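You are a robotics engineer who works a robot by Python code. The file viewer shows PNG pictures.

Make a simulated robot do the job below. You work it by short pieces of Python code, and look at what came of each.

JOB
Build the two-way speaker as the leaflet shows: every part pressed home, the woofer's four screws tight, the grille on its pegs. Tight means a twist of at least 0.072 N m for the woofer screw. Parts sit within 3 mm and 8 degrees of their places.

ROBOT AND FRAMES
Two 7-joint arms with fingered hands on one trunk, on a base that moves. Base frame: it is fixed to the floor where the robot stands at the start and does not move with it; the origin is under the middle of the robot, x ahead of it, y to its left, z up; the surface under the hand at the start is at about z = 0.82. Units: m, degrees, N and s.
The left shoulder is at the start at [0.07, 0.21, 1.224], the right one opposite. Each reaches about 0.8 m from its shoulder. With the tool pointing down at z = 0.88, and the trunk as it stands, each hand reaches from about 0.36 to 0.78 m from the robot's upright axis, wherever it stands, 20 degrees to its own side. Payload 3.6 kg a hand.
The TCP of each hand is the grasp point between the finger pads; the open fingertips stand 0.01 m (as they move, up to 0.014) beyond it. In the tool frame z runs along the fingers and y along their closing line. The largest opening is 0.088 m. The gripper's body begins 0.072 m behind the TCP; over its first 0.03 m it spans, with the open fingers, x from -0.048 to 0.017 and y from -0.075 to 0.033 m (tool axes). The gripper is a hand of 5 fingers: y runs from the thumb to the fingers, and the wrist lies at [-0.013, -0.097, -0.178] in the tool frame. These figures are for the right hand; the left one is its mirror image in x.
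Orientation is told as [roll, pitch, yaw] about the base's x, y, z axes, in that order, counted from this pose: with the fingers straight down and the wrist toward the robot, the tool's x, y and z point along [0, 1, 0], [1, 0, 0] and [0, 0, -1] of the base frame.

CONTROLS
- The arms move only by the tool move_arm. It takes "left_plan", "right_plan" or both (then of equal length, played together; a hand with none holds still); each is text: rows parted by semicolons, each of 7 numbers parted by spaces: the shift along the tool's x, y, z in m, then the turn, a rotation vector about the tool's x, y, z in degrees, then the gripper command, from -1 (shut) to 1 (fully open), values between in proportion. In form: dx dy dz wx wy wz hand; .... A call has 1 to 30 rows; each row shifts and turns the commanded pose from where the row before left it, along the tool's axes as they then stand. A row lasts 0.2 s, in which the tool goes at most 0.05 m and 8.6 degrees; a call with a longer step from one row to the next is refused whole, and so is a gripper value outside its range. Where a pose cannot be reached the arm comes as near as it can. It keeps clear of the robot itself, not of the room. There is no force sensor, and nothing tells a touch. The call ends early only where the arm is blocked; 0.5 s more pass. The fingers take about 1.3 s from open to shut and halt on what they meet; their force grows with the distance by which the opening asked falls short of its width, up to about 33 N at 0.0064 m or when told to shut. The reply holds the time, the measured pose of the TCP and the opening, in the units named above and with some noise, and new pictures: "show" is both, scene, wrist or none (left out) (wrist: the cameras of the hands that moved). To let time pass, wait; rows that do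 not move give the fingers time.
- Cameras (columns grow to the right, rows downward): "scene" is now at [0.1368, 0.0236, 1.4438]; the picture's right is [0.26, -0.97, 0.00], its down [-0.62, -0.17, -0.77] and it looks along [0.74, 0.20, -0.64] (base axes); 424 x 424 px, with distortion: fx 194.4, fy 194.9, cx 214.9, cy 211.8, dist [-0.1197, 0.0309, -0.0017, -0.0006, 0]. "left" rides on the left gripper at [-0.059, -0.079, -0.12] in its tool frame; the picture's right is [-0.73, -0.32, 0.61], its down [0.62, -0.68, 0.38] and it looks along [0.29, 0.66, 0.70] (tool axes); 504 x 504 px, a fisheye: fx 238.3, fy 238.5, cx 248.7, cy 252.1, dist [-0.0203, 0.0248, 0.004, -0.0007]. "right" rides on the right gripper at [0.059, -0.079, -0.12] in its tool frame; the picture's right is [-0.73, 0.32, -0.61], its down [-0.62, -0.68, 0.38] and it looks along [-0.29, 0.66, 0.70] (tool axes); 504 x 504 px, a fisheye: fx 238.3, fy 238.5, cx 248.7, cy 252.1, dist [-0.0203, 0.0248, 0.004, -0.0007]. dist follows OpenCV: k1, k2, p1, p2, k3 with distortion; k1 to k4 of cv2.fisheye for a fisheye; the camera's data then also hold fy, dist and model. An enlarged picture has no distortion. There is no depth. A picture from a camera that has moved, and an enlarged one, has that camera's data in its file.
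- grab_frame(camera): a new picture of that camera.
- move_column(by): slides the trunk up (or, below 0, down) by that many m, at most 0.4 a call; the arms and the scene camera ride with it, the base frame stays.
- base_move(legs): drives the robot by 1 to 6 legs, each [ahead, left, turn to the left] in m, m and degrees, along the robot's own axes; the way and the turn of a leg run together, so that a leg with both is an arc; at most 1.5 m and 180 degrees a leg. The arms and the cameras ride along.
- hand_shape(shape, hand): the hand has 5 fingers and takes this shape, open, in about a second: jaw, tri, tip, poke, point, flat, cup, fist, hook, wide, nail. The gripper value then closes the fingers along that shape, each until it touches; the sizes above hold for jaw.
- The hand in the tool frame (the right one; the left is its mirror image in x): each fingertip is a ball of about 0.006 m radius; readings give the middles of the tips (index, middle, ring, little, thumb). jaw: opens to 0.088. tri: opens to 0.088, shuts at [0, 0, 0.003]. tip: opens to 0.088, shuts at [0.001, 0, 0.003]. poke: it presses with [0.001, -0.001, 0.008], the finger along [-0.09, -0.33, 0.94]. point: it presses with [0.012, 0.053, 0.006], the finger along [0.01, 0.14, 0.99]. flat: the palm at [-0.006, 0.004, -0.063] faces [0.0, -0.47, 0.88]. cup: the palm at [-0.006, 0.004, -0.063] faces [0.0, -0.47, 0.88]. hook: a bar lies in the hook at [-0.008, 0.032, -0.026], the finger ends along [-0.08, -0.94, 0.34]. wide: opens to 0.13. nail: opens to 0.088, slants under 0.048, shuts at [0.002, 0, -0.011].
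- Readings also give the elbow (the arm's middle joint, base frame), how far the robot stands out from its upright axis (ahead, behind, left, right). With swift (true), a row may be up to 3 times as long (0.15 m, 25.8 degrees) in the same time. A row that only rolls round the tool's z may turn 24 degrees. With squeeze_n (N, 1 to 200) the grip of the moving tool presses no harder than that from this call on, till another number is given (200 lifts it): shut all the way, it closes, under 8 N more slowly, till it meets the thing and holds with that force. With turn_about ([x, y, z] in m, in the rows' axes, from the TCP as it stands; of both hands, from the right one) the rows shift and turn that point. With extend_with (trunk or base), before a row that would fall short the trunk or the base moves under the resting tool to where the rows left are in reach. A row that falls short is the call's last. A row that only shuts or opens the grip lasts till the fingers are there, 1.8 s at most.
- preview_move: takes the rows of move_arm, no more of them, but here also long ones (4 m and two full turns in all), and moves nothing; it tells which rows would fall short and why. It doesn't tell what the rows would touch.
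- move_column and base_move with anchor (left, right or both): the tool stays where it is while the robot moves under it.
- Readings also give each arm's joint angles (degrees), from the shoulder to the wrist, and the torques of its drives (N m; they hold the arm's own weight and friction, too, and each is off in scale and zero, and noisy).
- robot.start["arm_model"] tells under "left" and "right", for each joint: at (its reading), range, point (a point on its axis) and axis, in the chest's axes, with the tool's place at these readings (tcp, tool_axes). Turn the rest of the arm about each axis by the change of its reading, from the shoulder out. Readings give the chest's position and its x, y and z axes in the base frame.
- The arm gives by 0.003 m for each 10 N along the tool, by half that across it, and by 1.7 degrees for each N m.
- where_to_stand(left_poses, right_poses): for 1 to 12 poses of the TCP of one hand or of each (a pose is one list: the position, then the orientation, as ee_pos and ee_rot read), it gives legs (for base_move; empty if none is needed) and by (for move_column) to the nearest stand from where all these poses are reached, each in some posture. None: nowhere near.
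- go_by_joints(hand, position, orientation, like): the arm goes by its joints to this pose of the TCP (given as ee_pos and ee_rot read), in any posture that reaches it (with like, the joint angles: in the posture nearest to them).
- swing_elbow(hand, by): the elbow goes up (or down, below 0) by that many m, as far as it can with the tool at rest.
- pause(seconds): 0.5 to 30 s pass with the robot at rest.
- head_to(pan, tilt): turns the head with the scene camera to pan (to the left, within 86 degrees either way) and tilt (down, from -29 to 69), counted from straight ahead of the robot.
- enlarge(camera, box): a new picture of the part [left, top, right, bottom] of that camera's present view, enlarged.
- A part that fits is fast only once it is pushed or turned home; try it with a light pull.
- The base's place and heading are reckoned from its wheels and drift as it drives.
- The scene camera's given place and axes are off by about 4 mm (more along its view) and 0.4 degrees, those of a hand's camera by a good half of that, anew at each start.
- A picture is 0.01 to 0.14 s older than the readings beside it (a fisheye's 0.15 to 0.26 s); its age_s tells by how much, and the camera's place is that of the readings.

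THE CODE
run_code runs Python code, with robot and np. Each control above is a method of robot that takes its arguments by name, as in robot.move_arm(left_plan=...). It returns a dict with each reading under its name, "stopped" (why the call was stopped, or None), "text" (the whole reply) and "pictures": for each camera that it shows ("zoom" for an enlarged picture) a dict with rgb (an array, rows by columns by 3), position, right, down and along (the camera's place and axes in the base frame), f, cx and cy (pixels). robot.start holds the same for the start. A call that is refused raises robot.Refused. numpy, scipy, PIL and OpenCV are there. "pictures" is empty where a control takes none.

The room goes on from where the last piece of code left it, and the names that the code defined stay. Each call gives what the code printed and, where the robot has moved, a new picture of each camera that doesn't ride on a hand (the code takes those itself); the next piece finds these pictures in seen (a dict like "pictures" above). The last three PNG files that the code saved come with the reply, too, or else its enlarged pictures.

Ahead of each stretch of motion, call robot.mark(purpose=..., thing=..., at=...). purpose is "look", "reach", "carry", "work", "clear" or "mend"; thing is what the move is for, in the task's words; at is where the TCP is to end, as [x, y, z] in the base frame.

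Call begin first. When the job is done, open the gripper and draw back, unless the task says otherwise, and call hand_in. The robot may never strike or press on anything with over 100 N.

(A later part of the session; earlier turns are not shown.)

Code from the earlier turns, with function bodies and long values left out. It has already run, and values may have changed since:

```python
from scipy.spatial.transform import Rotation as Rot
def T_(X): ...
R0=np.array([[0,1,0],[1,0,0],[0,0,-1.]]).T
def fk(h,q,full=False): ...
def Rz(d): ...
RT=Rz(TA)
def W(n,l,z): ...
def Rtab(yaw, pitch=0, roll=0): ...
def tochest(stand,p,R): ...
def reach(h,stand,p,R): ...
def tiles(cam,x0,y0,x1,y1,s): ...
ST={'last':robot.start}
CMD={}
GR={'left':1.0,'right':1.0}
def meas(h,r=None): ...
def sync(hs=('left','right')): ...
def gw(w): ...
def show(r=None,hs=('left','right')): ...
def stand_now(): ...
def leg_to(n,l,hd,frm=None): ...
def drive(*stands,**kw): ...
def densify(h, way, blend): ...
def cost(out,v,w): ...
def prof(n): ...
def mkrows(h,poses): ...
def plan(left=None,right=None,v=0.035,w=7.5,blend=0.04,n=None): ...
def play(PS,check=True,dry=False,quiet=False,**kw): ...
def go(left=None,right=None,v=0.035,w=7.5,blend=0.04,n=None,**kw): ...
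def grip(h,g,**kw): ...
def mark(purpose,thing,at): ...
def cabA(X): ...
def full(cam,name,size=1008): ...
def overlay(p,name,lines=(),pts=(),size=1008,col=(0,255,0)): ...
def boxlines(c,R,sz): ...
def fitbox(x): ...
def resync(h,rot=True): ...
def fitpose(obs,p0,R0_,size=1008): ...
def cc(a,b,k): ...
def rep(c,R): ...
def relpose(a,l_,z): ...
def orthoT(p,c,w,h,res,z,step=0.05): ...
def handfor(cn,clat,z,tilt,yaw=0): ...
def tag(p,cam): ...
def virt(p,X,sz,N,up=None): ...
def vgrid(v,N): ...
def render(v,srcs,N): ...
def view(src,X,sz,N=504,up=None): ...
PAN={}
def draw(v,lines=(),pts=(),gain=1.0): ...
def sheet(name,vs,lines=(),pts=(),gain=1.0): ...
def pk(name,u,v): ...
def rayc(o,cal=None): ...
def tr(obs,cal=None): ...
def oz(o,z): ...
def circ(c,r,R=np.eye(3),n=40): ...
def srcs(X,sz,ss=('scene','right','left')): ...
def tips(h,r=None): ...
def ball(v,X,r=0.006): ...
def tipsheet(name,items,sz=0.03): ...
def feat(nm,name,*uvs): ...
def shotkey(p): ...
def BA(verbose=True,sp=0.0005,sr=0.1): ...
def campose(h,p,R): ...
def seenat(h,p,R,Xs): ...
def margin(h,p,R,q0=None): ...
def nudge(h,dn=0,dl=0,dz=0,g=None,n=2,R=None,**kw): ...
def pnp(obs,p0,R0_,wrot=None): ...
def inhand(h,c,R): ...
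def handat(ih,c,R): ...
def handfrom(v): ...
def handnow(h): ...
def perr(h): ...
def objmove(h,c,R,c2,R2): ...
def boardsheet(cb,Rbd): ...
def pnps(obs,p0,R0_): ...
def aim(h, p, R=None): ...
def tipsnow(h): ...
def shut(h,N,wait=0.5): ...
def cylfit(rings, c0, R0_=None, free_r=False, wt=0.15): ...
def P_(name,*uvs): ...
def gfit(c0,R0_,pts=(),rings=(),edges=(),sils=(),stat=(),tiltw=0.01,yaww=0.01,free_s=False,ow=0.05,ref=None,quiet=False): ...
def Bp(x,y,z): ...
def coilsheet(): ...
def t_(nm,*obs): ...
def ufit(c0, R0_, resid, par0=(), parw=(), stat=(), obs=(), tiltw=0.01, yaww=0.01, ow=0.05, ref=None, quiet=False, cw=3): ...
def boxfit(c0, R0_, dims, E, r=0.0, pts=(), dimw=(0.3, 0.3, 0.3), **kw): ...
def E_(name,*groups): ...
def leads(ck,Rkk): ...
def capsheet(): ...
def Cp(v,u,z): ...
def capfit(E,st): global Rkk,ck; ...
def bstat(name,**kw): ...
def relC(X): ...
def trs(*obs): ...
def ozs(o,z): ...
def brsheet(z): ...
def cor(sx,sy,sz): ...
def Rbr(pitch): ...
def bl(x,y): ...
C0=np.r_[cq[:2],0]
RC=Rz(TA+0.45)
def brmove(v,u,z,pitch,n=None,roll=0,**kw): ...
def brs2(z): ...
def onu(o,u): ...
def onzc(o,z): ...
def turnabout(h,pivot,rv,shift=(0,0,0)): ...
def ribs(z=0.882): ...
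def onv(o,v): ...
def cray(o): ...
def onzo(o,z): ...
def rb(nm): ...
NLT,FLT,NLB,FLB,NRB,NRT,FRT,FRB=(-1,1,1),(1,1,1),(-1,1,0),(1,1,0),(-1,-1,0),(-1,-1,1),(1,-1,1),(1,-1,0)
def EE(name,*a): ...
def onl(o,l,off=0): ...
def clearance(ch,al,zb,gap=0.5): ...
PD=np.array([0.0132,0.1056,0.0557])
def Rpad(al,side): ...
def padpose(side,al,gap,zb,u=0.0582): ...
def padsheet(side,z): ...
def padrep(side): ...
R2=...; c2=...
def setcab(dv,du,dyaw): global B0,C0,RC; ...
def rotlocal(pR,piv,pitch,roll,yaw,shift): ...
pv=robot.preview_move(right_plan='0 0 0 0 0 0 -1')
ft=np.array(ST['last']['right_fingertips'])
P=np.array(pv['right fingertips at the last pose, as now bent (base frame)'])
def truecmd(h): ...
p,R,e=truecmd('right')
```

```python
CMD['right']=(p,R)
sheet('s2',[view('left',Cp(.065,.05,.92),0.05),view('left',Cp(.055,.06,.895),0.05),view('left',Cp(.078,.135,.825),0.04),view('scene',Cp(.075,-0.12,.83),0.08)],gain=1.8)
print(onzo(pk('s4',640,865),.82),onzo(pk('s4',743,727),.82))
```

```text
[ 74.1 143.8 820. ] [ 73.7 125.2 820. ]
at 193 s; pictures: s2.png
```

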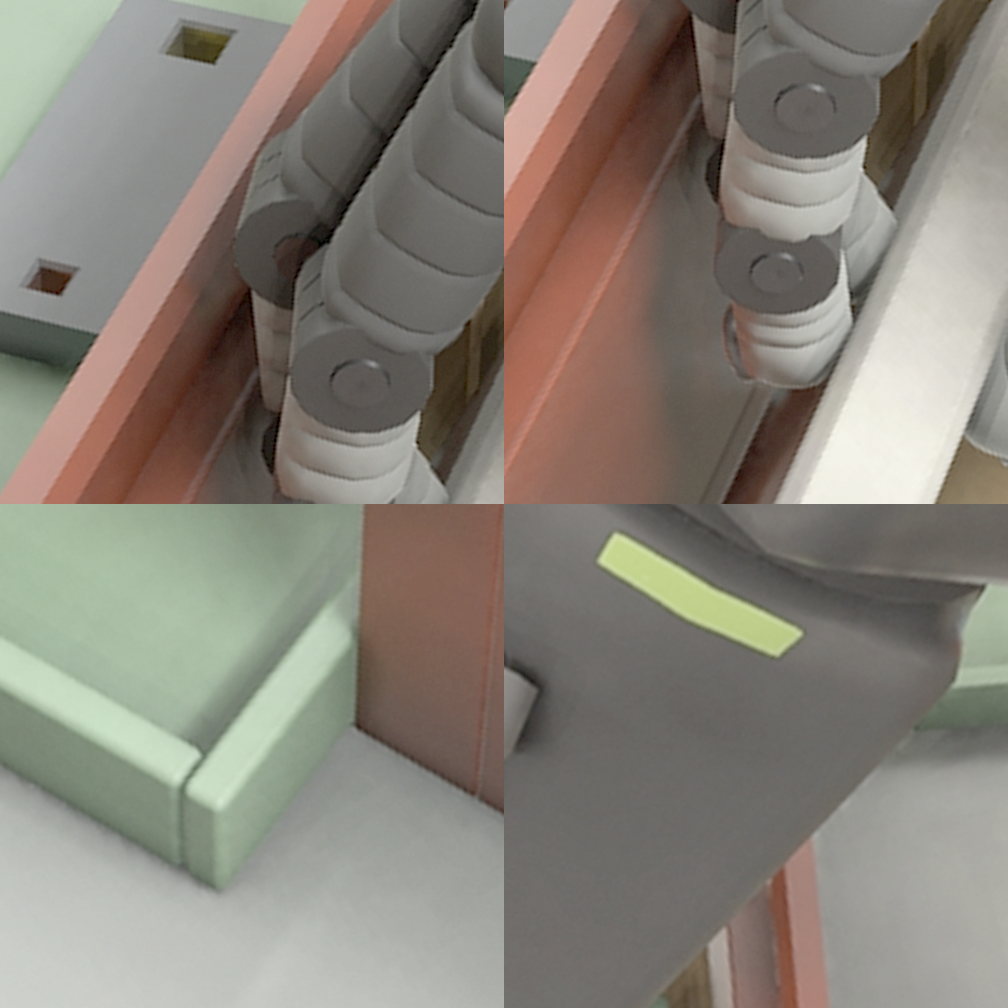

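```python
def onuo(o,u):
    c,d=rayc(o); c=RC.T@(c+ufit.off[o[0]['cam']]-C0); d=RC.T@d; return ((c+d*(u-c[1])/d[1])*1000).round(1)
for nm,uv,u in (('PIPm edge',(235,240),.058),('PIPm centre',(300,252),.06),('DIPm edge',(706,175),.058),('PIPi centre',(362,380),.076),('DIPi centre',(777,270),.075),('tip i',(795,335),.068),('pad outer top',(800,450),.08)):
    print(nm,onuo(pk('s2',*uv),u))
print('ledge edge',onzo(pk('s2',620,245),.907),'lip top inner',onzo(pk('s2',180,262),.919))
```

```text
PIPm edge [ 63.4  58.  928. ]
PIPm centre [ 56.   60.  930.2]
DIPm edge [ 60.5  58.  901.6]
PIPi centre [ 44.3  76.  931.1]
DIPi centre [ 47.3  75.  908.7]
tip i [ 47.8  68.  892.9]
pad outer top [ 43.2  80.  890.4]
ledge edge [ 63.   75.1 907. ] lip top inner [ 71.2  53.  919. ]
at 193 s; pictures: none, as the robot has not moved
```

```python
p0,Rc_=CMD['right']
p1,R1,_=rotlocal(CMD['right'],p0,-1.0,0,0,(-0.0055,0,0.001))
p2=p1+RC@np.array([-0.003,0,0.001])
play({'right':[(p1,R1,-1.0),(p2,R1,gw(0.0135)),(p2,R1,gw(0.0135))]},squeeze_n=3)
X=Cp(0.045,0.058,0.87)
sheet('s1',[view('left',X,0.15,1008)],gain=1.3); sheet('s3',[view('right',X,0.17,1008)],gain=1.3); print(ST['last']['right_fingertips'],ST['last']['right_joint torques'])
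```

```text
right T [0.5145 0.2736 0.8916] err mm [ 0.7  0.3 -0.2] deg [-0.2  0.4  0.2] w 0.0107 q [  92  -23 -135   92   31  -82  143] elb [0.41 0.03 1.22]
[[0.0075, 0.0103, 0.0042], [-0.0065, 0.0073, 0.0019], [-0.0209, -0.0057, -0.0521], [-0.03, -0.0063, -0.0561], [0.0007, -0.0167, 0.0028]] [11.42, 0.01, 3.58, -1.43, -0.57, -0.71, 0.05]
at 194 s; pictures: scene, s1.png, s3.png
```

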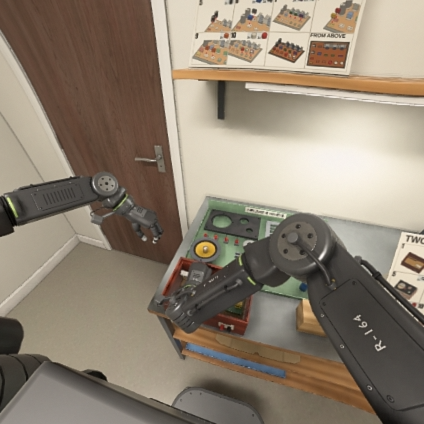

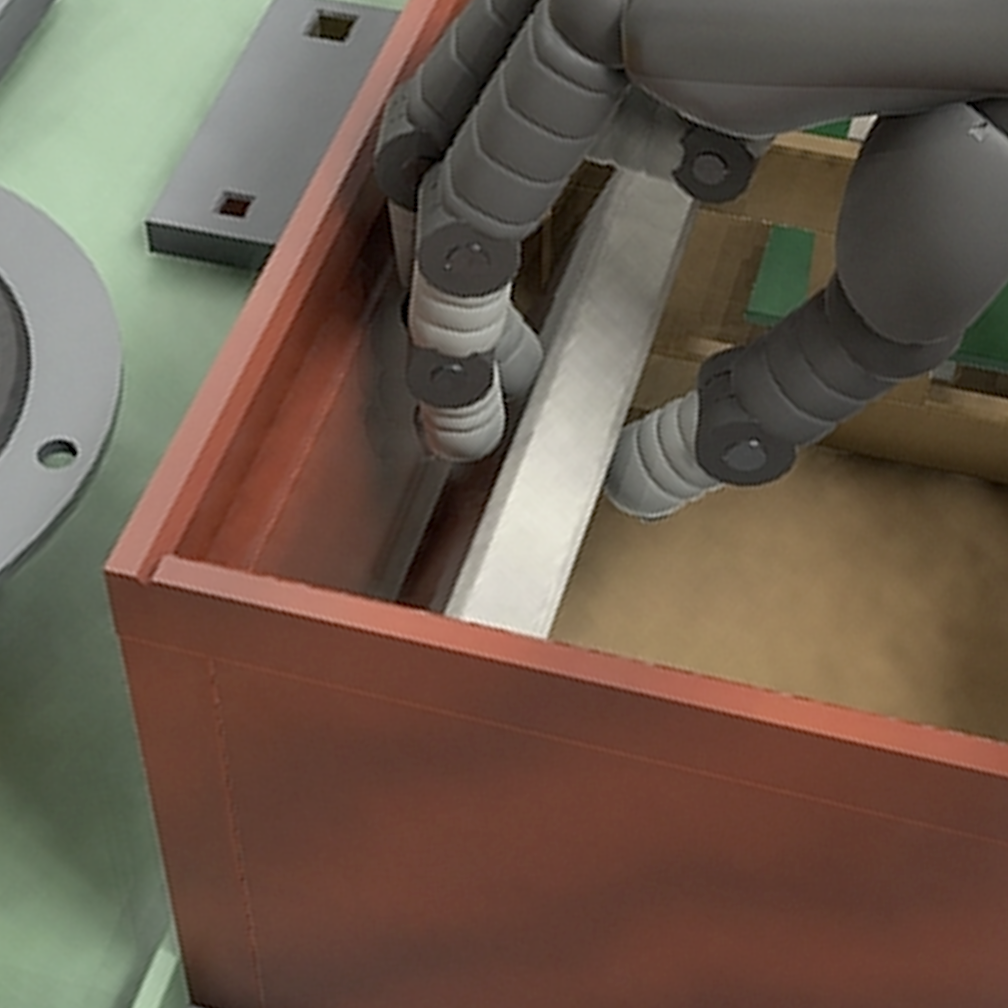

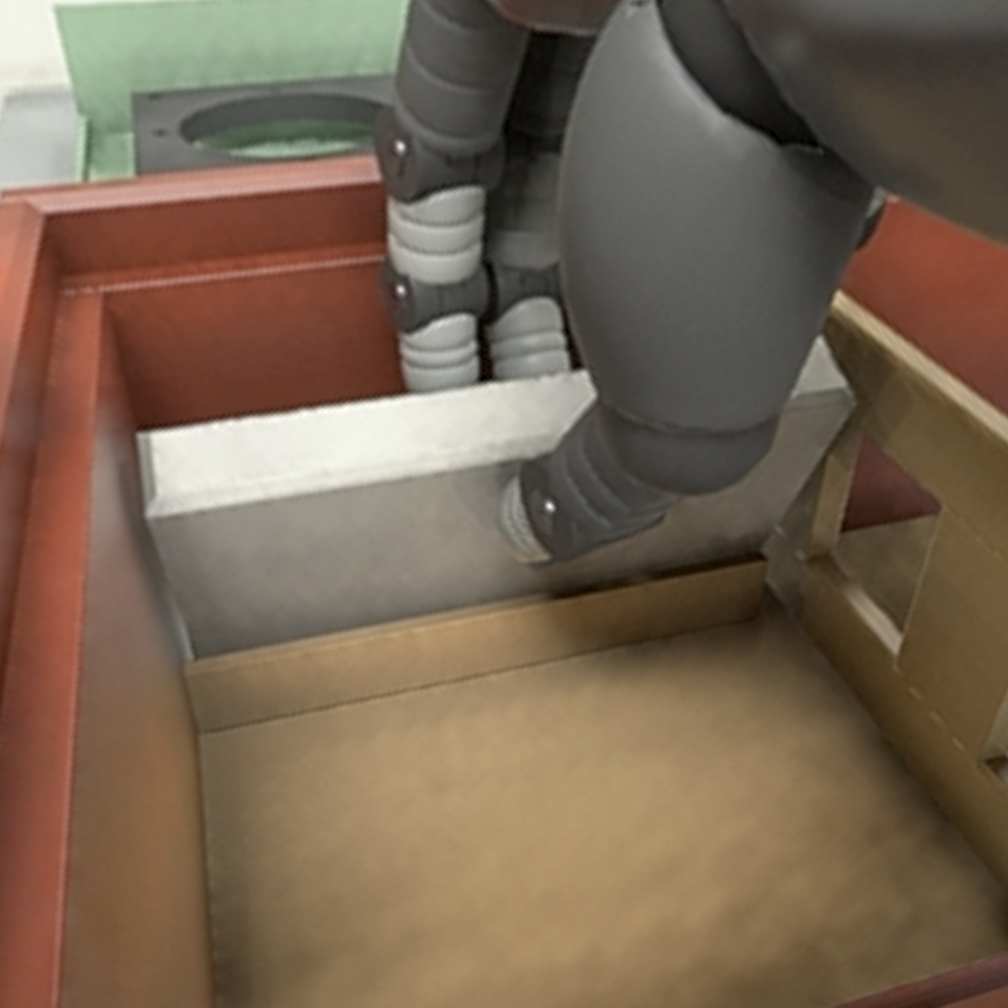

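```python
sheet('s2',[view('left',Cp(.028,.06,.885),0.035),view('left',Cp(.05,.06,.893),0.04),view('right',Cp(.03,.06,.883),0.035),view('right',Cp(.045,.11,.86),0.07)],gain=1.6)
E=EE('s1',((-1,None,1),(550,638)),((-1,None,1),(694,215)),((1,None,1),(442,614)),((1,None,0),(397,602)),((1,None,0),(452,472)))+EE('s3',(FLT,(135,434)),(NLT,(145,517)),((-1,1,None),(194,658)),(NRT,(857,398)))
st=[(pk('s1',104,568),Cp(.07475,.1255,.919)),(pk('s3',103,291),Cp(.063,.1135,.907)),(pk('s3',201,733),Cp(.043,.1135,.8305)),(pk('s3',760,620),Cp(.0433,.0042,.8305))]
cb,Rb=boxfit(c2,R2,PD,E,stat=st,dimw=(2,2,2),ow=0.2); print(ufit.res.round(1)); padrep(1)
tp=[x+ufit.off['right'] for x in tipsnow('right')]; print([relC(x) for x in tp]); print([(Rb.T@(x-cb)*1000).round(1) for x in tp])
```

```text
centre [0.5306 0.2747 0.8414] rpy [ -0.28 -22.5   -0.14] par [ 13.37 105.68  55.7 ] rms 0.26 max 0.59 {'left': [0.0, 1.5, 0.0], 'right': [0.5, -1.0, -0.8]}
[-0.4  0.1  0.6  0.2 -0.1  0.  -0.  -0.   0.1  0.1  0.2 -0.4  0.1  0.3 -0.1  0.3  0.2  0.1  0.2 -0.2  0.3 -0.5  0.1 -0.5 -0.   0.  -0. ]
outer-left-bottom [ 61.2 111.3 843.7]
outer-right-bottom [ 61.7   5.7 844.1]
inner-left-bottom [ 49.  111.2 838.6]
inner-right-bottom [ 49.5   5.6 839.1]
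[array([ 49.6,  67.3, 891.8]), array([ 47.5,  52.9, 891.5]), array([ 14.9,  31.4, 933.6]), array([ 13.7,  21.9, 936.2]), array([ 25.4,  58.5, 881.1])]
[array([14. ,  8.6, 48.8]), array([11.9, -5.7, 49.3]), array([ -2.2, -27.3, 100.6]), array([ -2.4, -36.8, 103.5]), array([-12.5,   0. ,  48.2])]
at 194 s; pictures: s2.png
```

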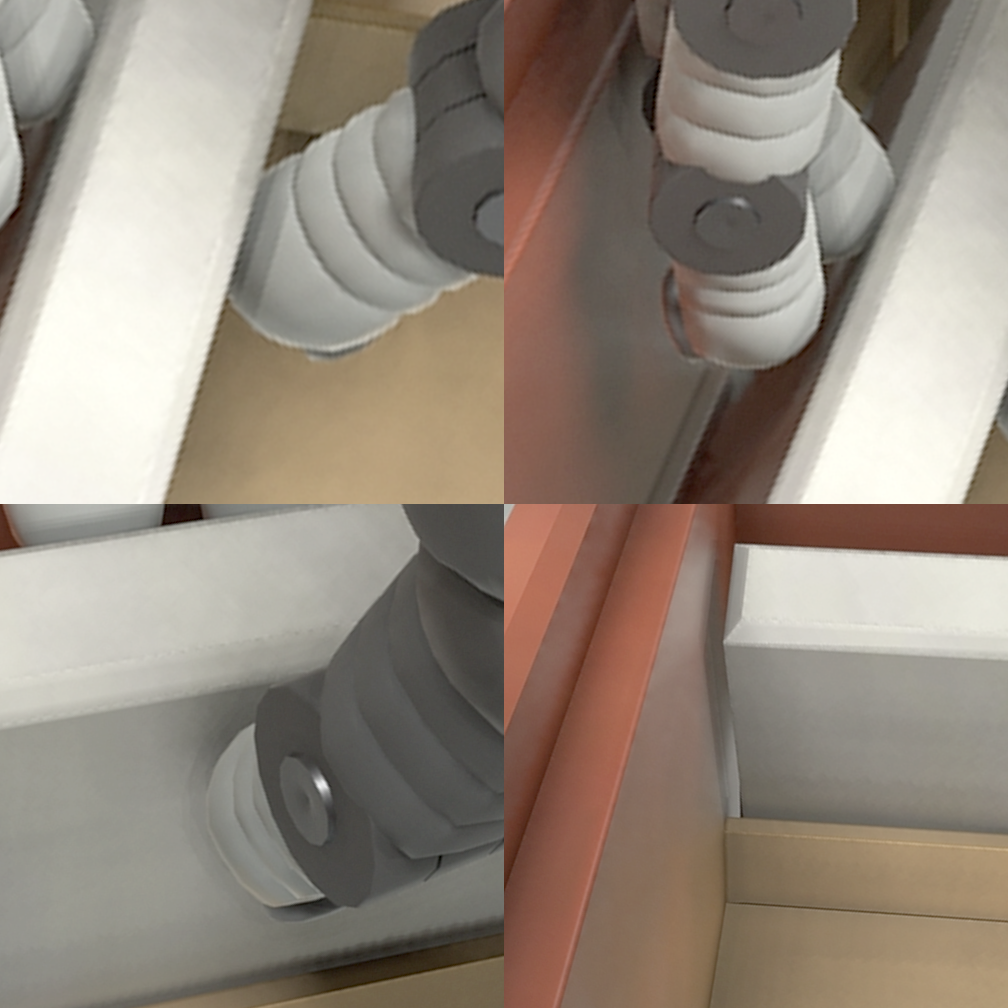

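```python
p0,Rc_=CMD['right']; ax=Rb[:,2]; pp=Rb[:,0]
p1=p0-pp*0.0015; p2=p1+ax*0.004; p3=p1+ax*0.008
play({'right':[(p1,Rc_,gw(0.0155)),(p1,Rc_,gw(0.0155)),(p2,Rc_,gw(0.0155)),(p3,Rc_,gw(0.0155))]},squeeze_n=200)
X=Cp(0.045,0.058,0.87)
sheet('s1',[view('left',X,0.15,1008)],gain=1.3); sheet('s3',[view('right',X,0.17,1008)],gain=1.3); print(ST['last']['right_fingertips'],ST['last']['right_joint torques'])
```

```text
right hand would fall short: row 3 (row 3: joint 2, 6 at its end (1 is at the shoulder); short by 0.005 m and 1.0 degrees; the last pose is in reach with the trunk moved by -0.05 m; with extend_with the robot looks for a place from which the rows are in reach)
right fingertips at the last pose, as now bent (base frame): [[0.427, 0.408, 0.9], [0.429, 0.393, 0.898], [0.403, 0.365, 0.941], [0.404, 0.355, 0.944], [0.406, 0.394, 0.889]]
Traceback (most recent call last):
  File "code159", line 3, in <module>
    play({'right':[(p1,Rc_,gw(0.0155)),(p1,Rc_,gw(0.0155)),(p2,Rc_,gw(0.0155)),(p3,Rc_,gw(0.0155))]},squeeze_n=200)
    ~~~~^^^^^^^^^^^^^^^^^^^^^^^^^^^^^^^^^^^^^^^^^^^^^^^^^^^^^^^^^^^^^^^^^^^^^^^^^^^^^^^^^^^^^^^^^^^^^^^^^^^^^^^^^^^
  File "code14", line 79, in play
    if 'every row is in reach' not in pv['text']: print(pv['text']); raise RuntimeError('not in reach')
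                                                                     ^^^^^^^^^^^^^^^^^^^^^^^^^^^^^^^^^^
RuntimeError: not in reach
at 194 s; pictures: scene
```

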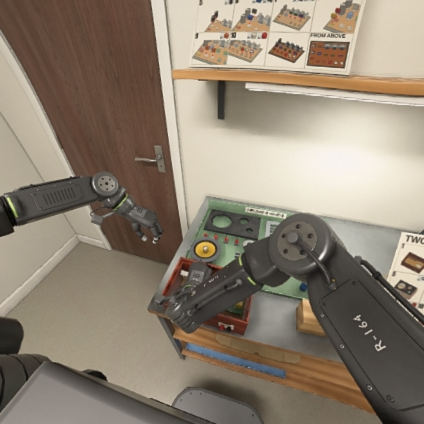

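```python
piv=p0+Rc_@np.array([0,0,0.003])
def stepA(roll,pitch,yaw):
    rows=[]
    for f,d in ((0.25,-pp*0.0015),(0.5,-pp*0.0015),(0.75,-pp*0.0015+ax*0.004),(1,-pp*0.0015+ax*0.008)):
        q=rotlocal((p0,Rc_),piv,pitch*f,roll*f,yaw*f,RC.T@d); rows.append((q[0],q[1],gw(0.0155)))
    return rows
for a in ((6,0,0),(8,0,0),(8,0,2),(10,0,3)):
    rows=stepA(*a); print(a,margin('right',*rows[-1][:2])); play({'right':rows},dry=True)
```

```text
(6, 0, 0) (array([  94.,  -21., -136.,   96.,   26.,  -79.,  149.]), np.float64(0.0019), array([0.41, 0.03, 1.23]))
4 rows every row is in reach
right fingertips at the last pose, as now bent (base frame): [[0.427, 0.407, 0.901], [0.43, 0.394, 0.898], [0.406, 0.36, 0.939], [0.407, 0.35, 0.94], [0.406, 0.394, 0.889]]
(8, 0, 0) (array([  93.,  -20., -136.,   97.,   24.,  -79.,  151.]), np.float64(0.0006), array([0.42, 0.02, 1.22]))
4 rows every row is in reach
right fingertips at the last pose, as now bent (base frame): [[0.427, 0.407, 0.901], [0.43, 0.394, 0.898], [0.407, 0.358, 0.938], [0.408, 0.349, 0.939], [0.406, 0.394, 0.889]]
(8, 0, 2) (array([  92.,  -18., -135.,   97.,   21.,  -79.,  148.]), np.float64(0.0006), array([0.42, 0.02, 1.22]))
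4 rows every row is in reach
right fingertips at the last pose, as now bent (base frame): [[0.427, 0.408, 0.901], [0.43, 0.394, 0.898], [0.408, 0.359, 0.938], [0.409, 0.349, 0.939], [0.406, 0.393, 0.889]]
(10, 0, 3) (array([  89.,  -15., -133.,   98.,   16.,  -79.,  146.]), np.float64(0.0007), array([ 0.43, -0.  ,  1.21]))
4 rows every row is in reach
right fingertips at the last pose, as now bent (base frame): [[0.426, 0.408, 0.901], [0.43, 0.394, 0.898], [0.409, 0.357, 0.937], [0.411, 0.348, 0.938], [0.406, 0.393, 0.889]]
at 194 s; pictures: scene
```

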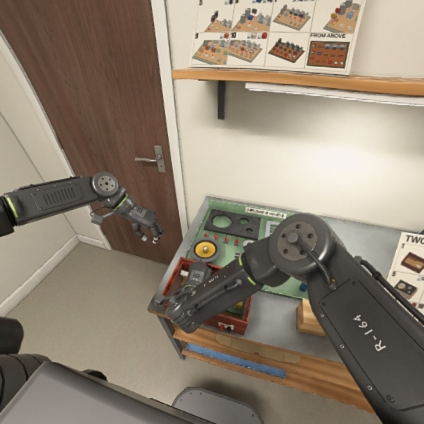

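```python
rows=stepA(8,0,0); rows[-1]=(rows[-1][0]+ax*0.0005,)+rows[-1][1:]
play({'right':rows},squeeze_n=200)
X=Cp(0.045,0.058,0.87)
sheet('s1',[view('left',X,0.15,1008)],gain=1.3); sheet('s3',[view('right',X,0.17,1008)],gain=1.3); print(ST['last']['right_fingertips'],ST['last']['right_joint torques'])
```

```text
right T [0.5086 0.2729 0.899 ] err mm [-0.6  0.  -0.1] deg [-0.1 -0.  -0.2] w 0.0124 q [  92  -19 -134   98   22  -81  149] elb [0.42 0.01 1.22]
[[0.008, 0.0106, 0.0035], [-0.0066, 0.0102, 0.0031], [-0.0209, -0.0057, -0.0521], [-0.03, -0.0063, -0.0561], [0.0012, -0.0162, 0.003]] [10.5, 0.27, 4.34, -0.53, -0.49, -0.37, 0.01]
at 195 s; pictures: scene, s1.png, s3.png
```

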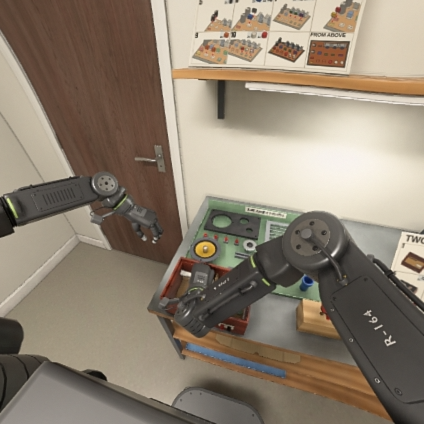

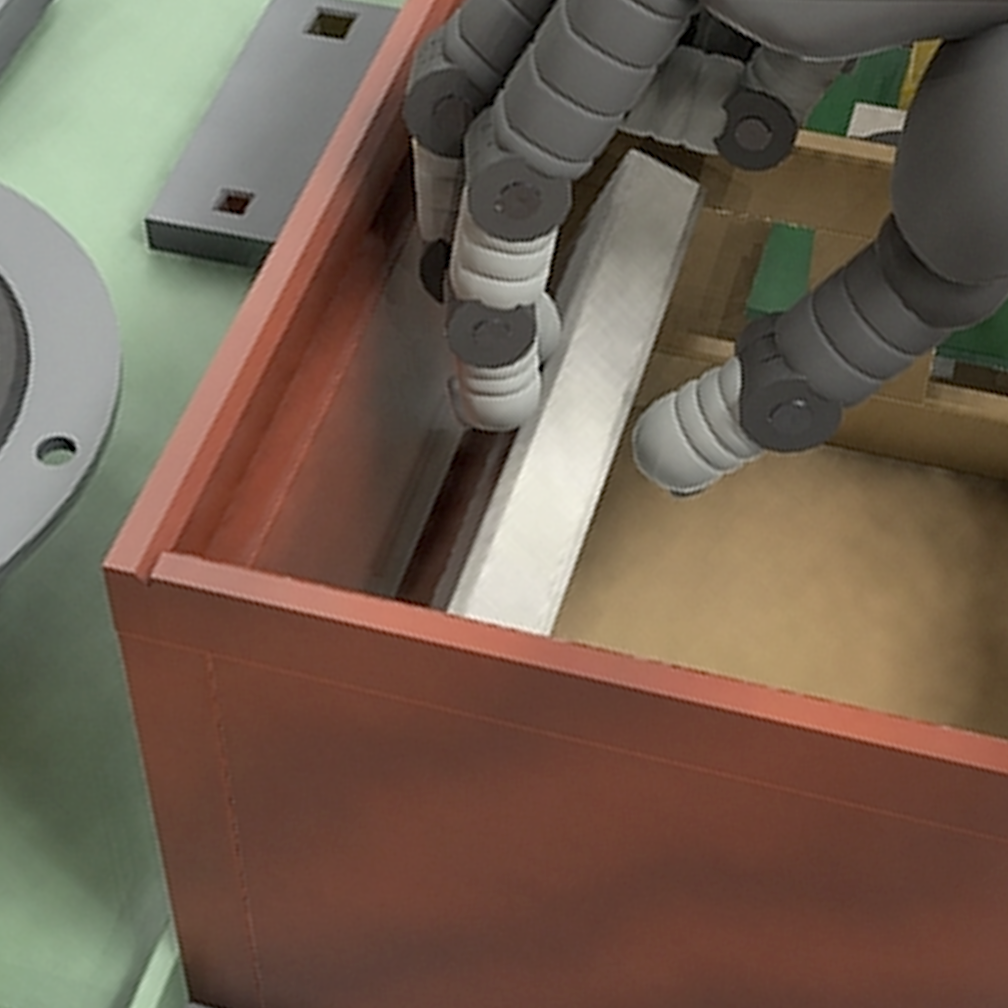

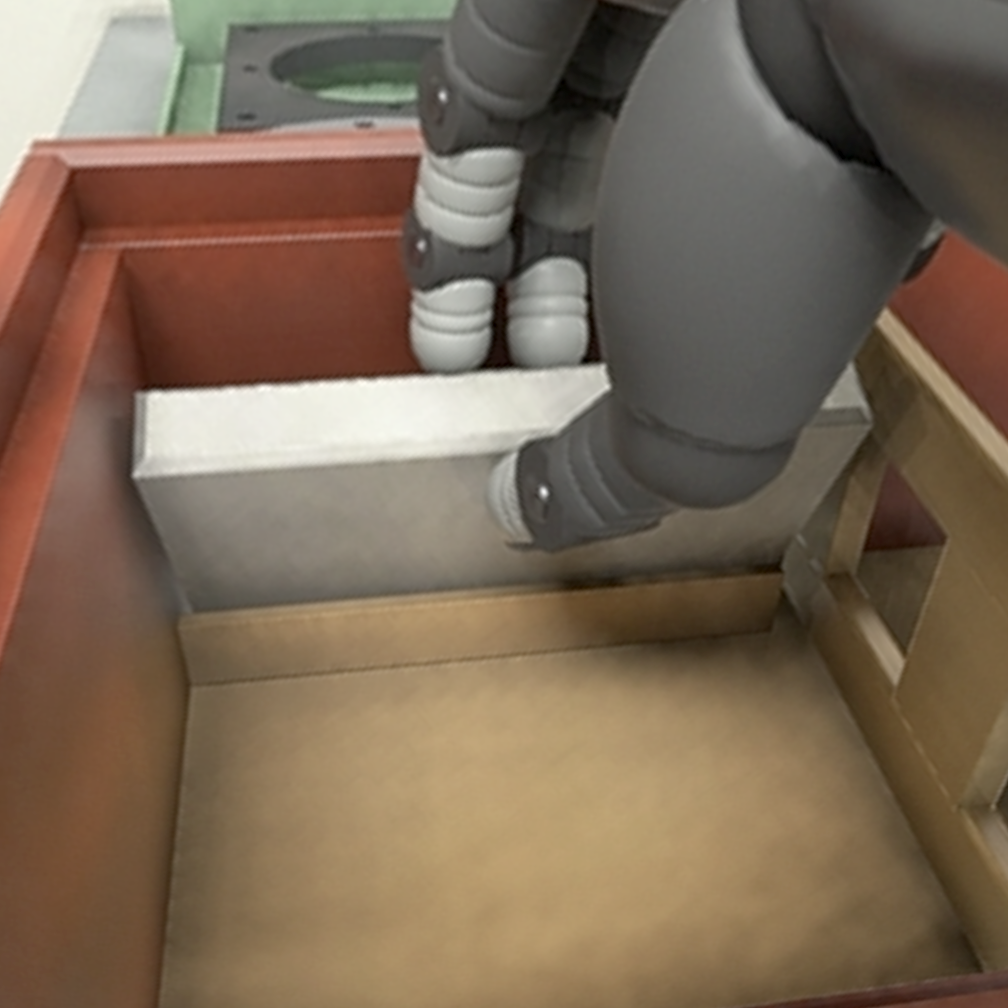

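```python
o=ufit.off['right']
Rs=Rtab(1,26,9)
def thumbat(v,z,w,u=0.058,R=None):
    R=Rs if R is None else R
    return (Cp(v,u,z)-o-R@np.array([0,-(w+0.014)/2,0.002]),R,gw(w))
p0,Rc_=CMD['right']
w1=(p0+[0,0,0.022],Rc_,gw(0.024))
way=[w1,thumbat(0.017,0.905,0.06),thumbat(0.018,0.888,0.06)]
print([relC(w[0]) for w in way])
PS=plan(right=way,n=8,blend=0.006); play(PS,dry=True)
play(PS)
X=Cp(0.05,0.058,0.89)
sheet('s1',[view('left',X,0.15,1008)],gain=1.3); print([relC(x+o) for x in tipsnow('right')],ST['last']['right_fingertips'])
```

```text
[array([ 34. ,  56.4, 921.1]), array([ 48.9,  59.5, 923.8]), array([ 49.9,  59.5, 906.8])]
8 rows every row is in reach
right fingertips at the last pose, as now bent (base frame): [[0.443, 0.414, 0.909], [0.446, 0.4, 0.908], [0.418, 0.369, 0.948], [0.418, 0.359, 0.95], [0.421, 0.401, 0.897]]
right T [0.5242 0.2764 0.9079] err mm [-1.   0.6  1.1] deg [ 0.2  0.1 -0. ] w 0.0627 q [  94  -22 -133   94   30  -81  145] elb [0.41 0.03 1.23]
[array([ 80.7,  68.7, 919.4]), array([ 83.1,  53.3, 918.3]), array([ 25.6,  30.5, 942.4]), array([ 23.9,  20.3, 945.3]), array([ 16.9,  58.9, 887.1])] [[0.008, 0.0344, 0.0033], [-0.0075, 0.0357, 0.0027], [-0.0212, -0.0061, -0.047], [-0.0306, -0.0067, -0.052], [-0.0002, -0.0373, 0.0033]]
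at 197 s; pictures: scene, s1.png
```

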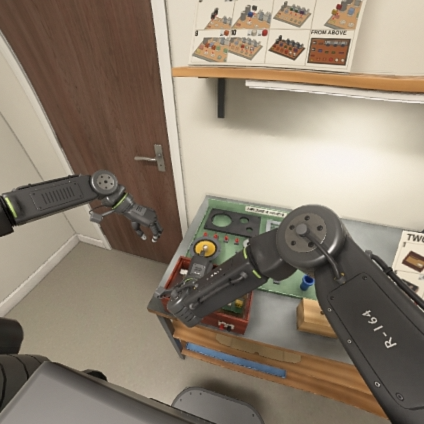

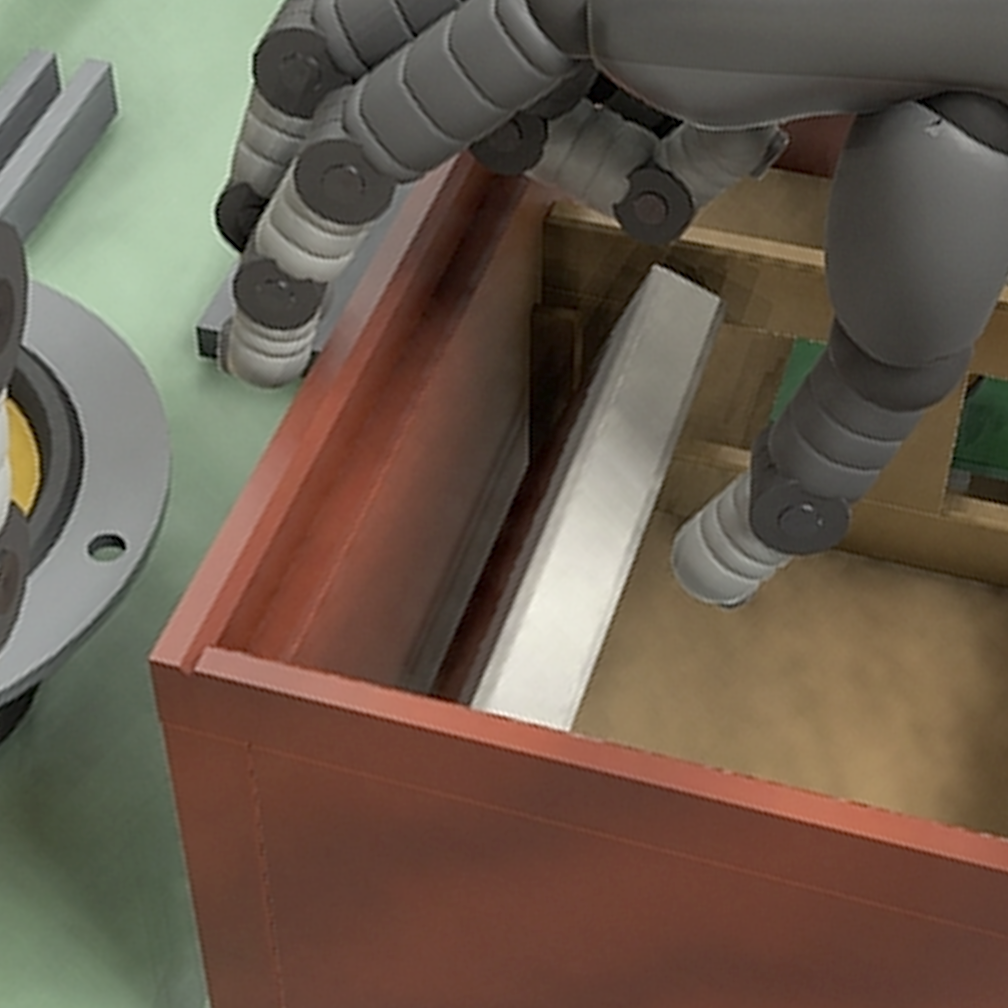

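```python
print(onuo(pk('s1',510,135),.041),onuo(pk('s1',652,205),.041),onuo(pk('s1',712,563),.059))
```

```text
[ 54.7  41.  942.5] [ 34.1  41.  935.2] [ 17.9  59.  886.3]
at 197 s; pictures: none, as the robot has not moved
```

```python
p0,Rc_=CMD['right']
way=[(p0+RC@np.array([0.012,0,-0.001]),Rc_,None),(p0+RC@np.array([0.0235,0,-0.004]),Rc_,None)]
go(right=way,n=6,blend=0.004)
X=Cp(0.05,0.058,0.88)
sheet('s1',[view('left',X,0.15,1008)],gain=1.3); sheet('s3',[view('right',Cp(0.05,0.058,0.865),0.17,1008)],gain=1.3);print([relC(x+o) for x in tipsnow('right')],ST['last']['right_joint torques'])
```

```text
right T [0.5491 0.2756 0.9029] err mm [ 0.4 -0.   0.1] deg [ 0.1  0.1 -0.1] w 0.0627 q [  88  -16 -128   90   24  -80  137] elb [0.42 0.01 1.2 ]
[array([105.7,  69.5, 914.9]), array([108.1,  54.1, 913.8]), array([ 50.7,  31.2, 938. ]), array([ 48.9,  21.1, 940.8]), array([ 41.9,  59.6, 882.6])] [11.04, 0.47, 3.91, -1.29, -0.6, -0.38, 0.08]
at 199 s; pictures: scene, s1.png, s3.png
```

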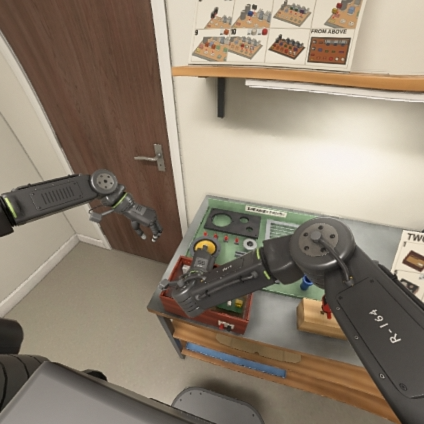

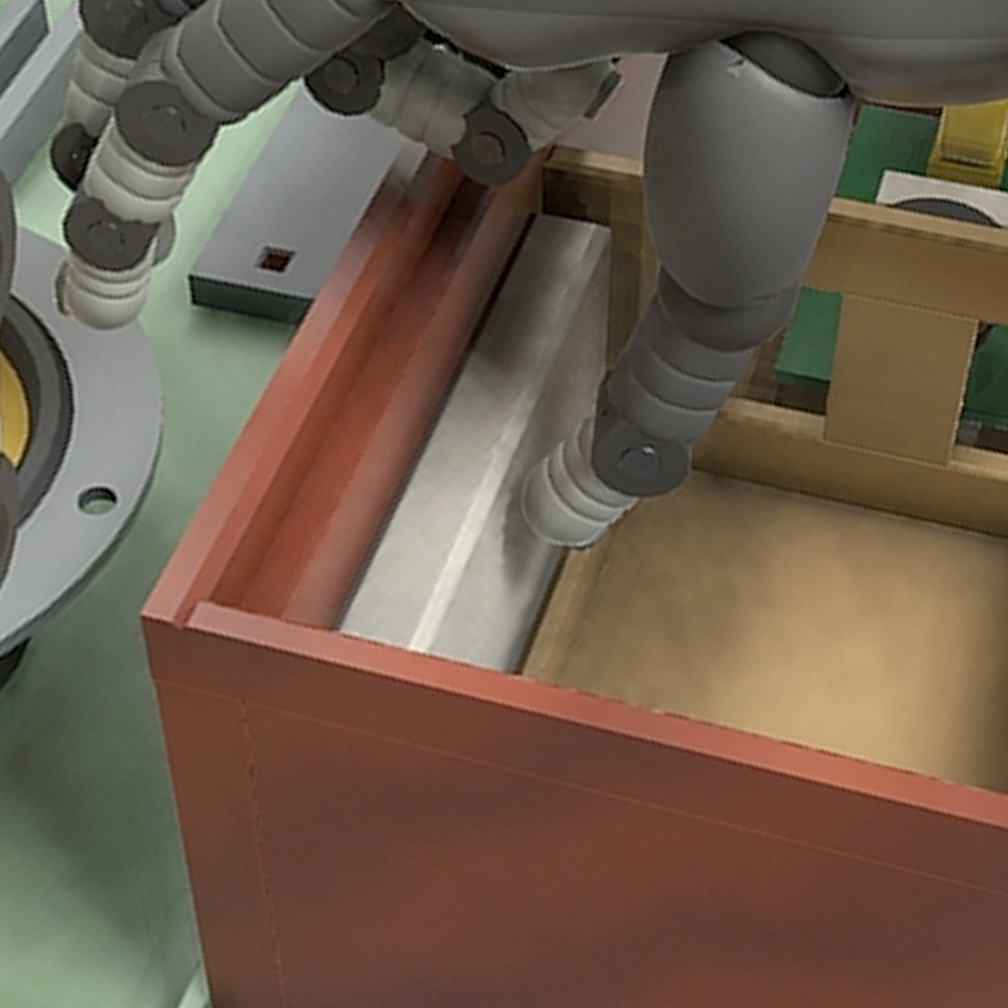

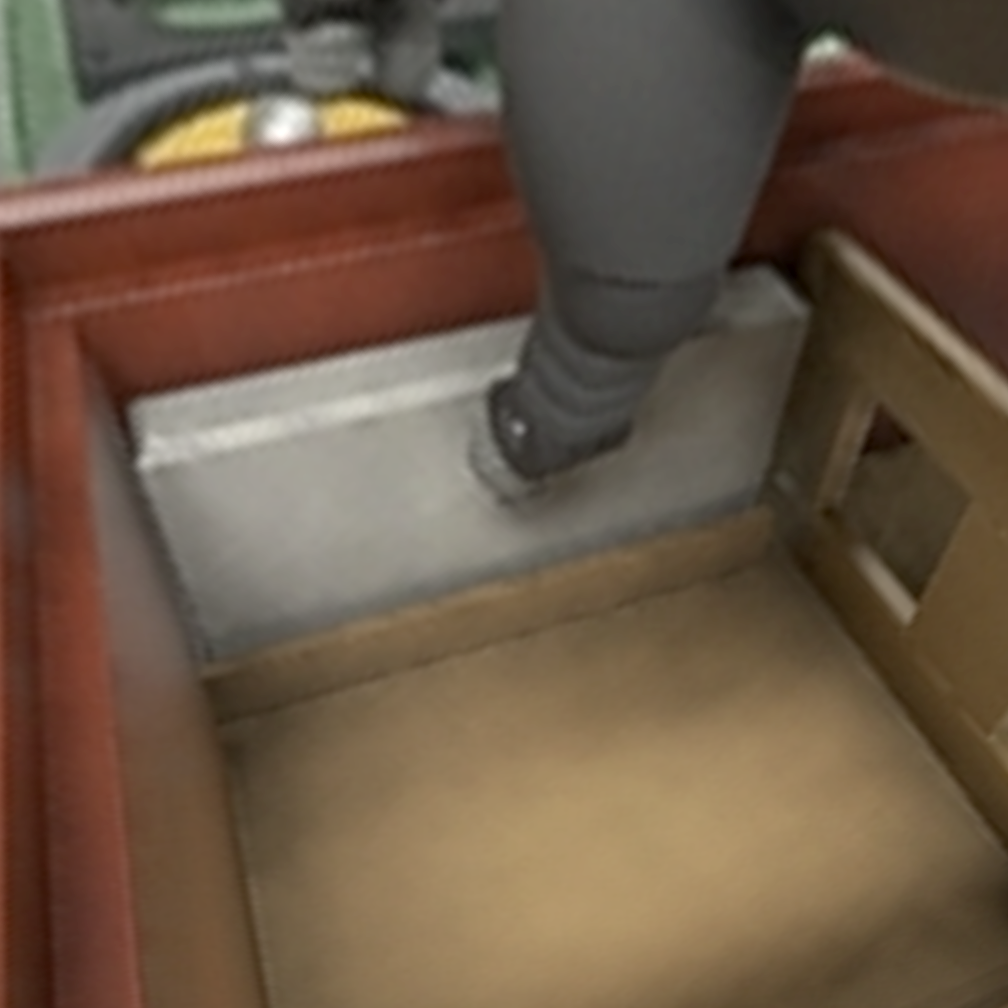

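```python
E=EE('s1',((-1,None,1),(427,652)),(NRT,(609,233)),((1,None,1),(341,628)),((1,None,1),(531,218)))+EE('s3',(FLT,(131,405)),(NLT,(139,467)),((-1,1,None),(212,655)),(NRT,(808,314)),((-1,-1,None),(760,495)))
st=[(pk('s1',141,615),Cp(.07475,.1255,.919)),(pk('s3',75,322),Cp(.063,.1135,.907)),(pk('s3',218,720),Cp(.043,.1135,.8305)),(pk('s3',770,560),Cp(.0433,.0042,.8305))]
c2,R2=padpose(1,0,0.001,0.833)
cb,Rb=boxfit(c2,R2,PD,E,stat=st,dimw=(2,2,2),ow=0.2); print(ufit.res.round(1)); padrep(1); print(relC(cb+Rb[:,2]*0.057)); o=ufit.off['right']; print([relC(x+o) for x in tipsnow('right')])
```

```text
centre [0.5298 0.2751 0.8337] rpy [ 0.26  1.04 -0.22] par [ 13.18 105.6   55.7 ] rms 0.59 max 1.64 {'left': [0.5, 0.9, -0.5], 'right': [-1.5, 0.6, -0.9]}
[ 0.2 -0.1  0.  -0.1 -0.4  0.1 -0.2 -0.  -0.2  0.1 -0.1  0.1  0.1  0.1 -0.1  0.2  0.1  0.  -0.   0.   1.4 -0.5  1.6 -0.9 -0.7 -0.7 -0.6  1.2 -1. ]
outer-left-bottom [ 60.8 111.7 833.8]
outer-right-bottom [ 61.3   6.1 833.3]
inner-left-bottom [ 47.6 111.6 834. ]
inner-right-bottom [ 48.1   6.  833.5]
[ 55.5  58.6 890.7]
[array([103.7,  71. , 914.7]), array([106.1,  55.6, 913.6]), array([ 48.7,  32.7, 937.8]), array([ 47. ,  22.6, 940.7]), array([ 39.9,  61.1, 882.5])]
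at 199 s; pictures: none, as the robot has not moved
```

```python
p0,Rc_=CMD['right']; th=relC(tipsnow('right')[4]+o)/1000
def thumbto(v,z,u=0.0585): return (p0+RC@(np.array([v,u,z])-th),Rc_,None)
way=[thumbto(0.0385,0.897),thumbto(0.046,0.903),thumbto(0.054,0.901),thumbto(0.054,0.893)]
go(right=way,n=8,blend=0.003)
def padz(nm): sheet(nm,[view('left',Cp(.052,.06,.89),0.05),view('left',Cp(.052,.006,.885),0.04),view('right',Cp(.048,.11,.885),0.04),view('right',Cp(.048,.006,.885),0.04)],gain=1.5)
padz('s1'); print([relC(x+o) for x in tipsnow('right')][4],ST['last']['right_fingertips'][4],ST['last']['right_joint torques'])
```

```text
right T [0.5597 0.272  0.9167] err mm [-3.1 -0.9  3.4] deg [ 0.2  0.4 -0. ] w 0.0612 q [  85  -11 -121   90   20  -81  129] elb [ 0.43 -0.02  1.18]
[ 51.4  59.8 897.8] [0.0006, -0.037, 0.003] [9.73, 1.17, 2.19, -0.81, 0.32, 0.1, -0.18]
at 201 s; pictures: scene, s1.png
```

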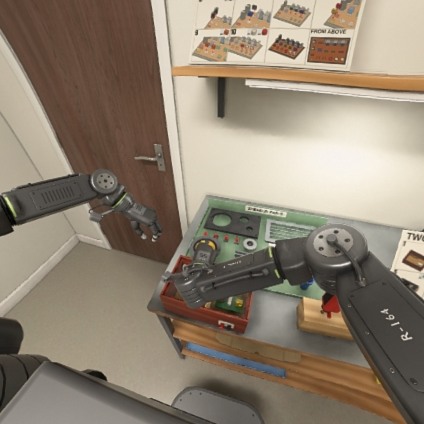

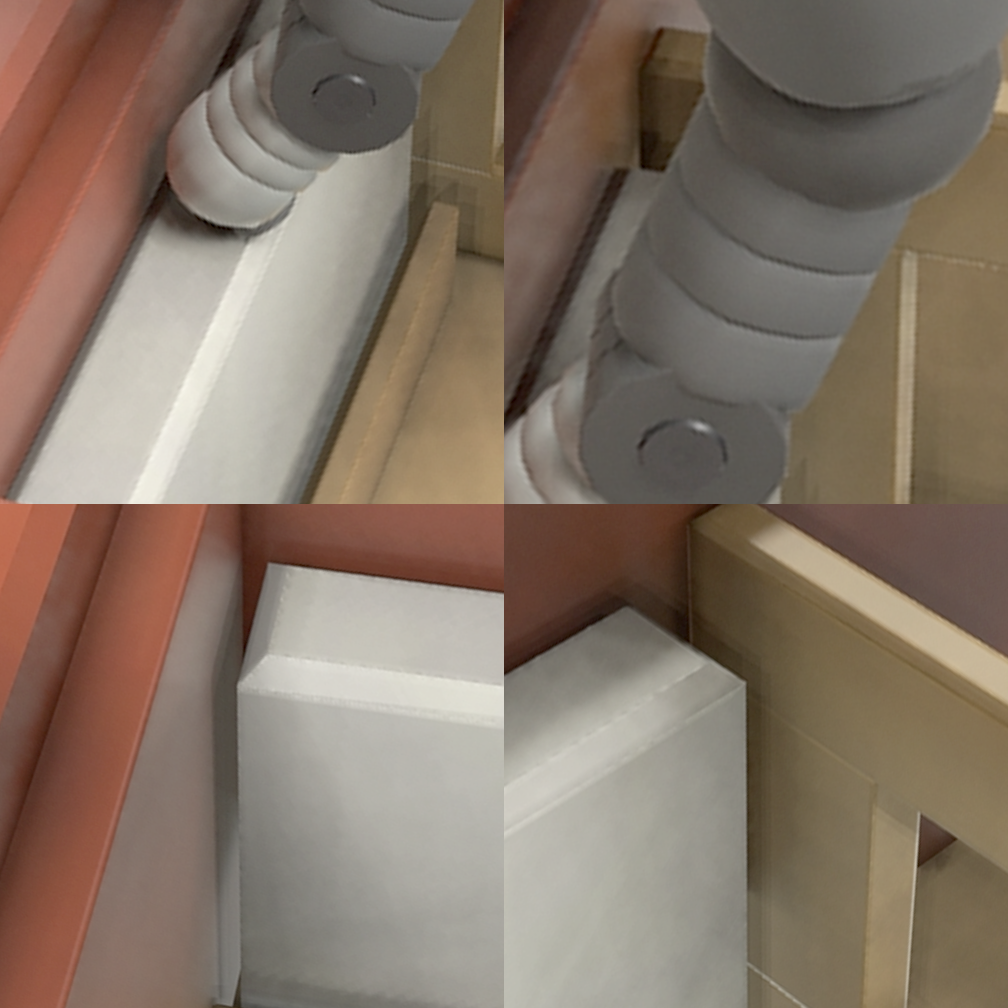

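```python
old=PAN['s1']; PAN['s5']=old
nudge('right',dn=0.0015,dz=-0.004,n=2)
padz('s1'); print([relC(x+o) for x in tipsnow('right')][4],ST['last']['right_fingertips'][4],ST['last']['right_joint torques'])
```

```text
right T [0.5596 0.2724 0.9173] err mm [-4.7 -0.5  8. ] deg [0.2 0.7 0.1] w 0.0582 q [  83  -10 -120   89   19  -81  127] elb [ 0.43 -0.02  1.18]
[ 50.4  58.5 898. ] [-0.0001, -0.0368, 0.0016] [6.06, 2.2, -0.32, -1.77, 0.95, 0.26, -0.26]
at 202 s; pictures: scene, s1.png
```

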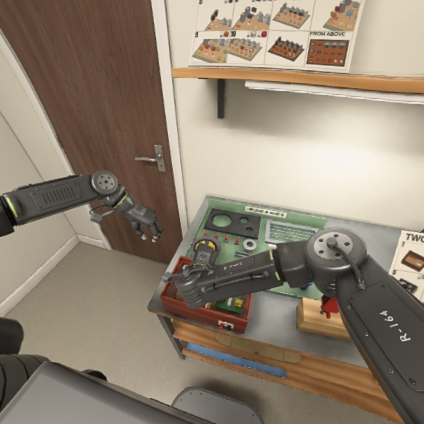

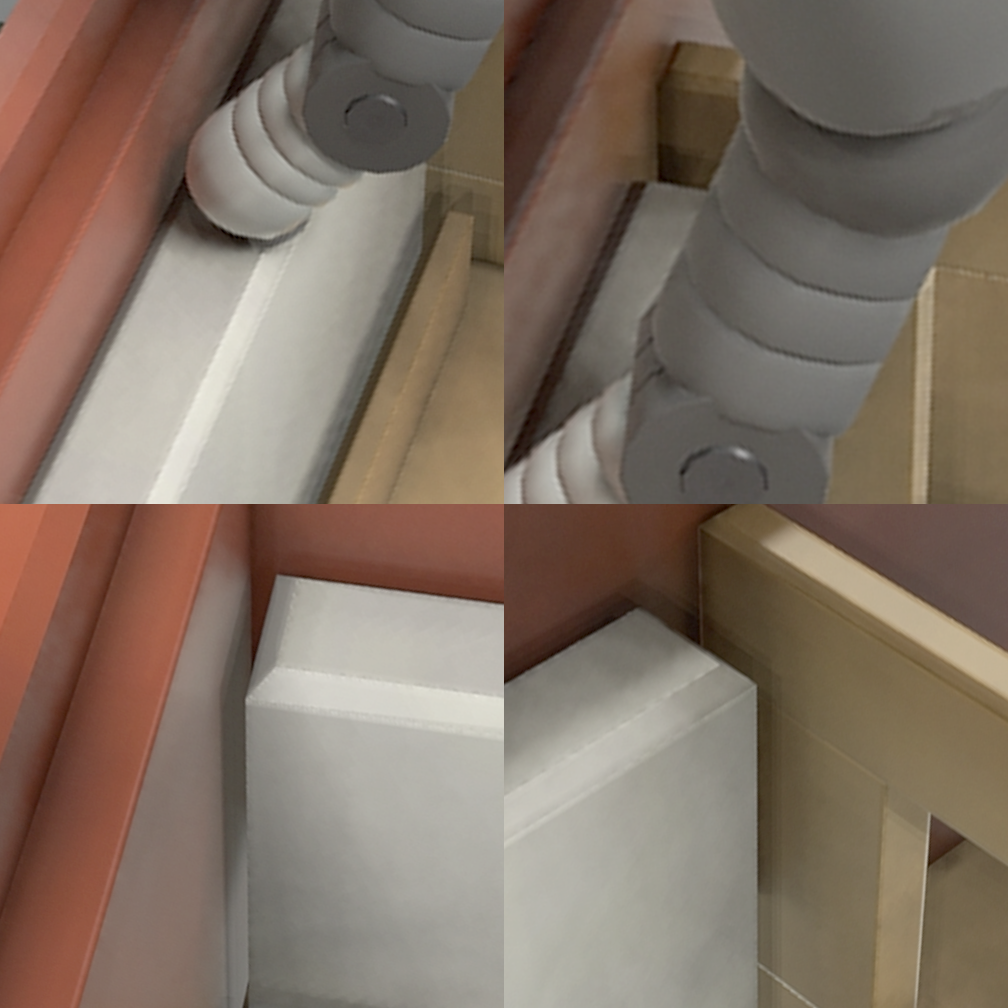

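```python
sheet('s2',[view('right',Cp(.05,.11,.868),0.085,1008)],gain=1.4); sheet('s3',[view('right',Cp(.048,.005,.865),0.085,1008)],gain=1.4); sheet('s4',[view('left',Cp(.05,.02,.868),0.09,1008)],gain=1.4)
```

```text
at 202 s; pictures: s2.png, s3.png, s4.png
```

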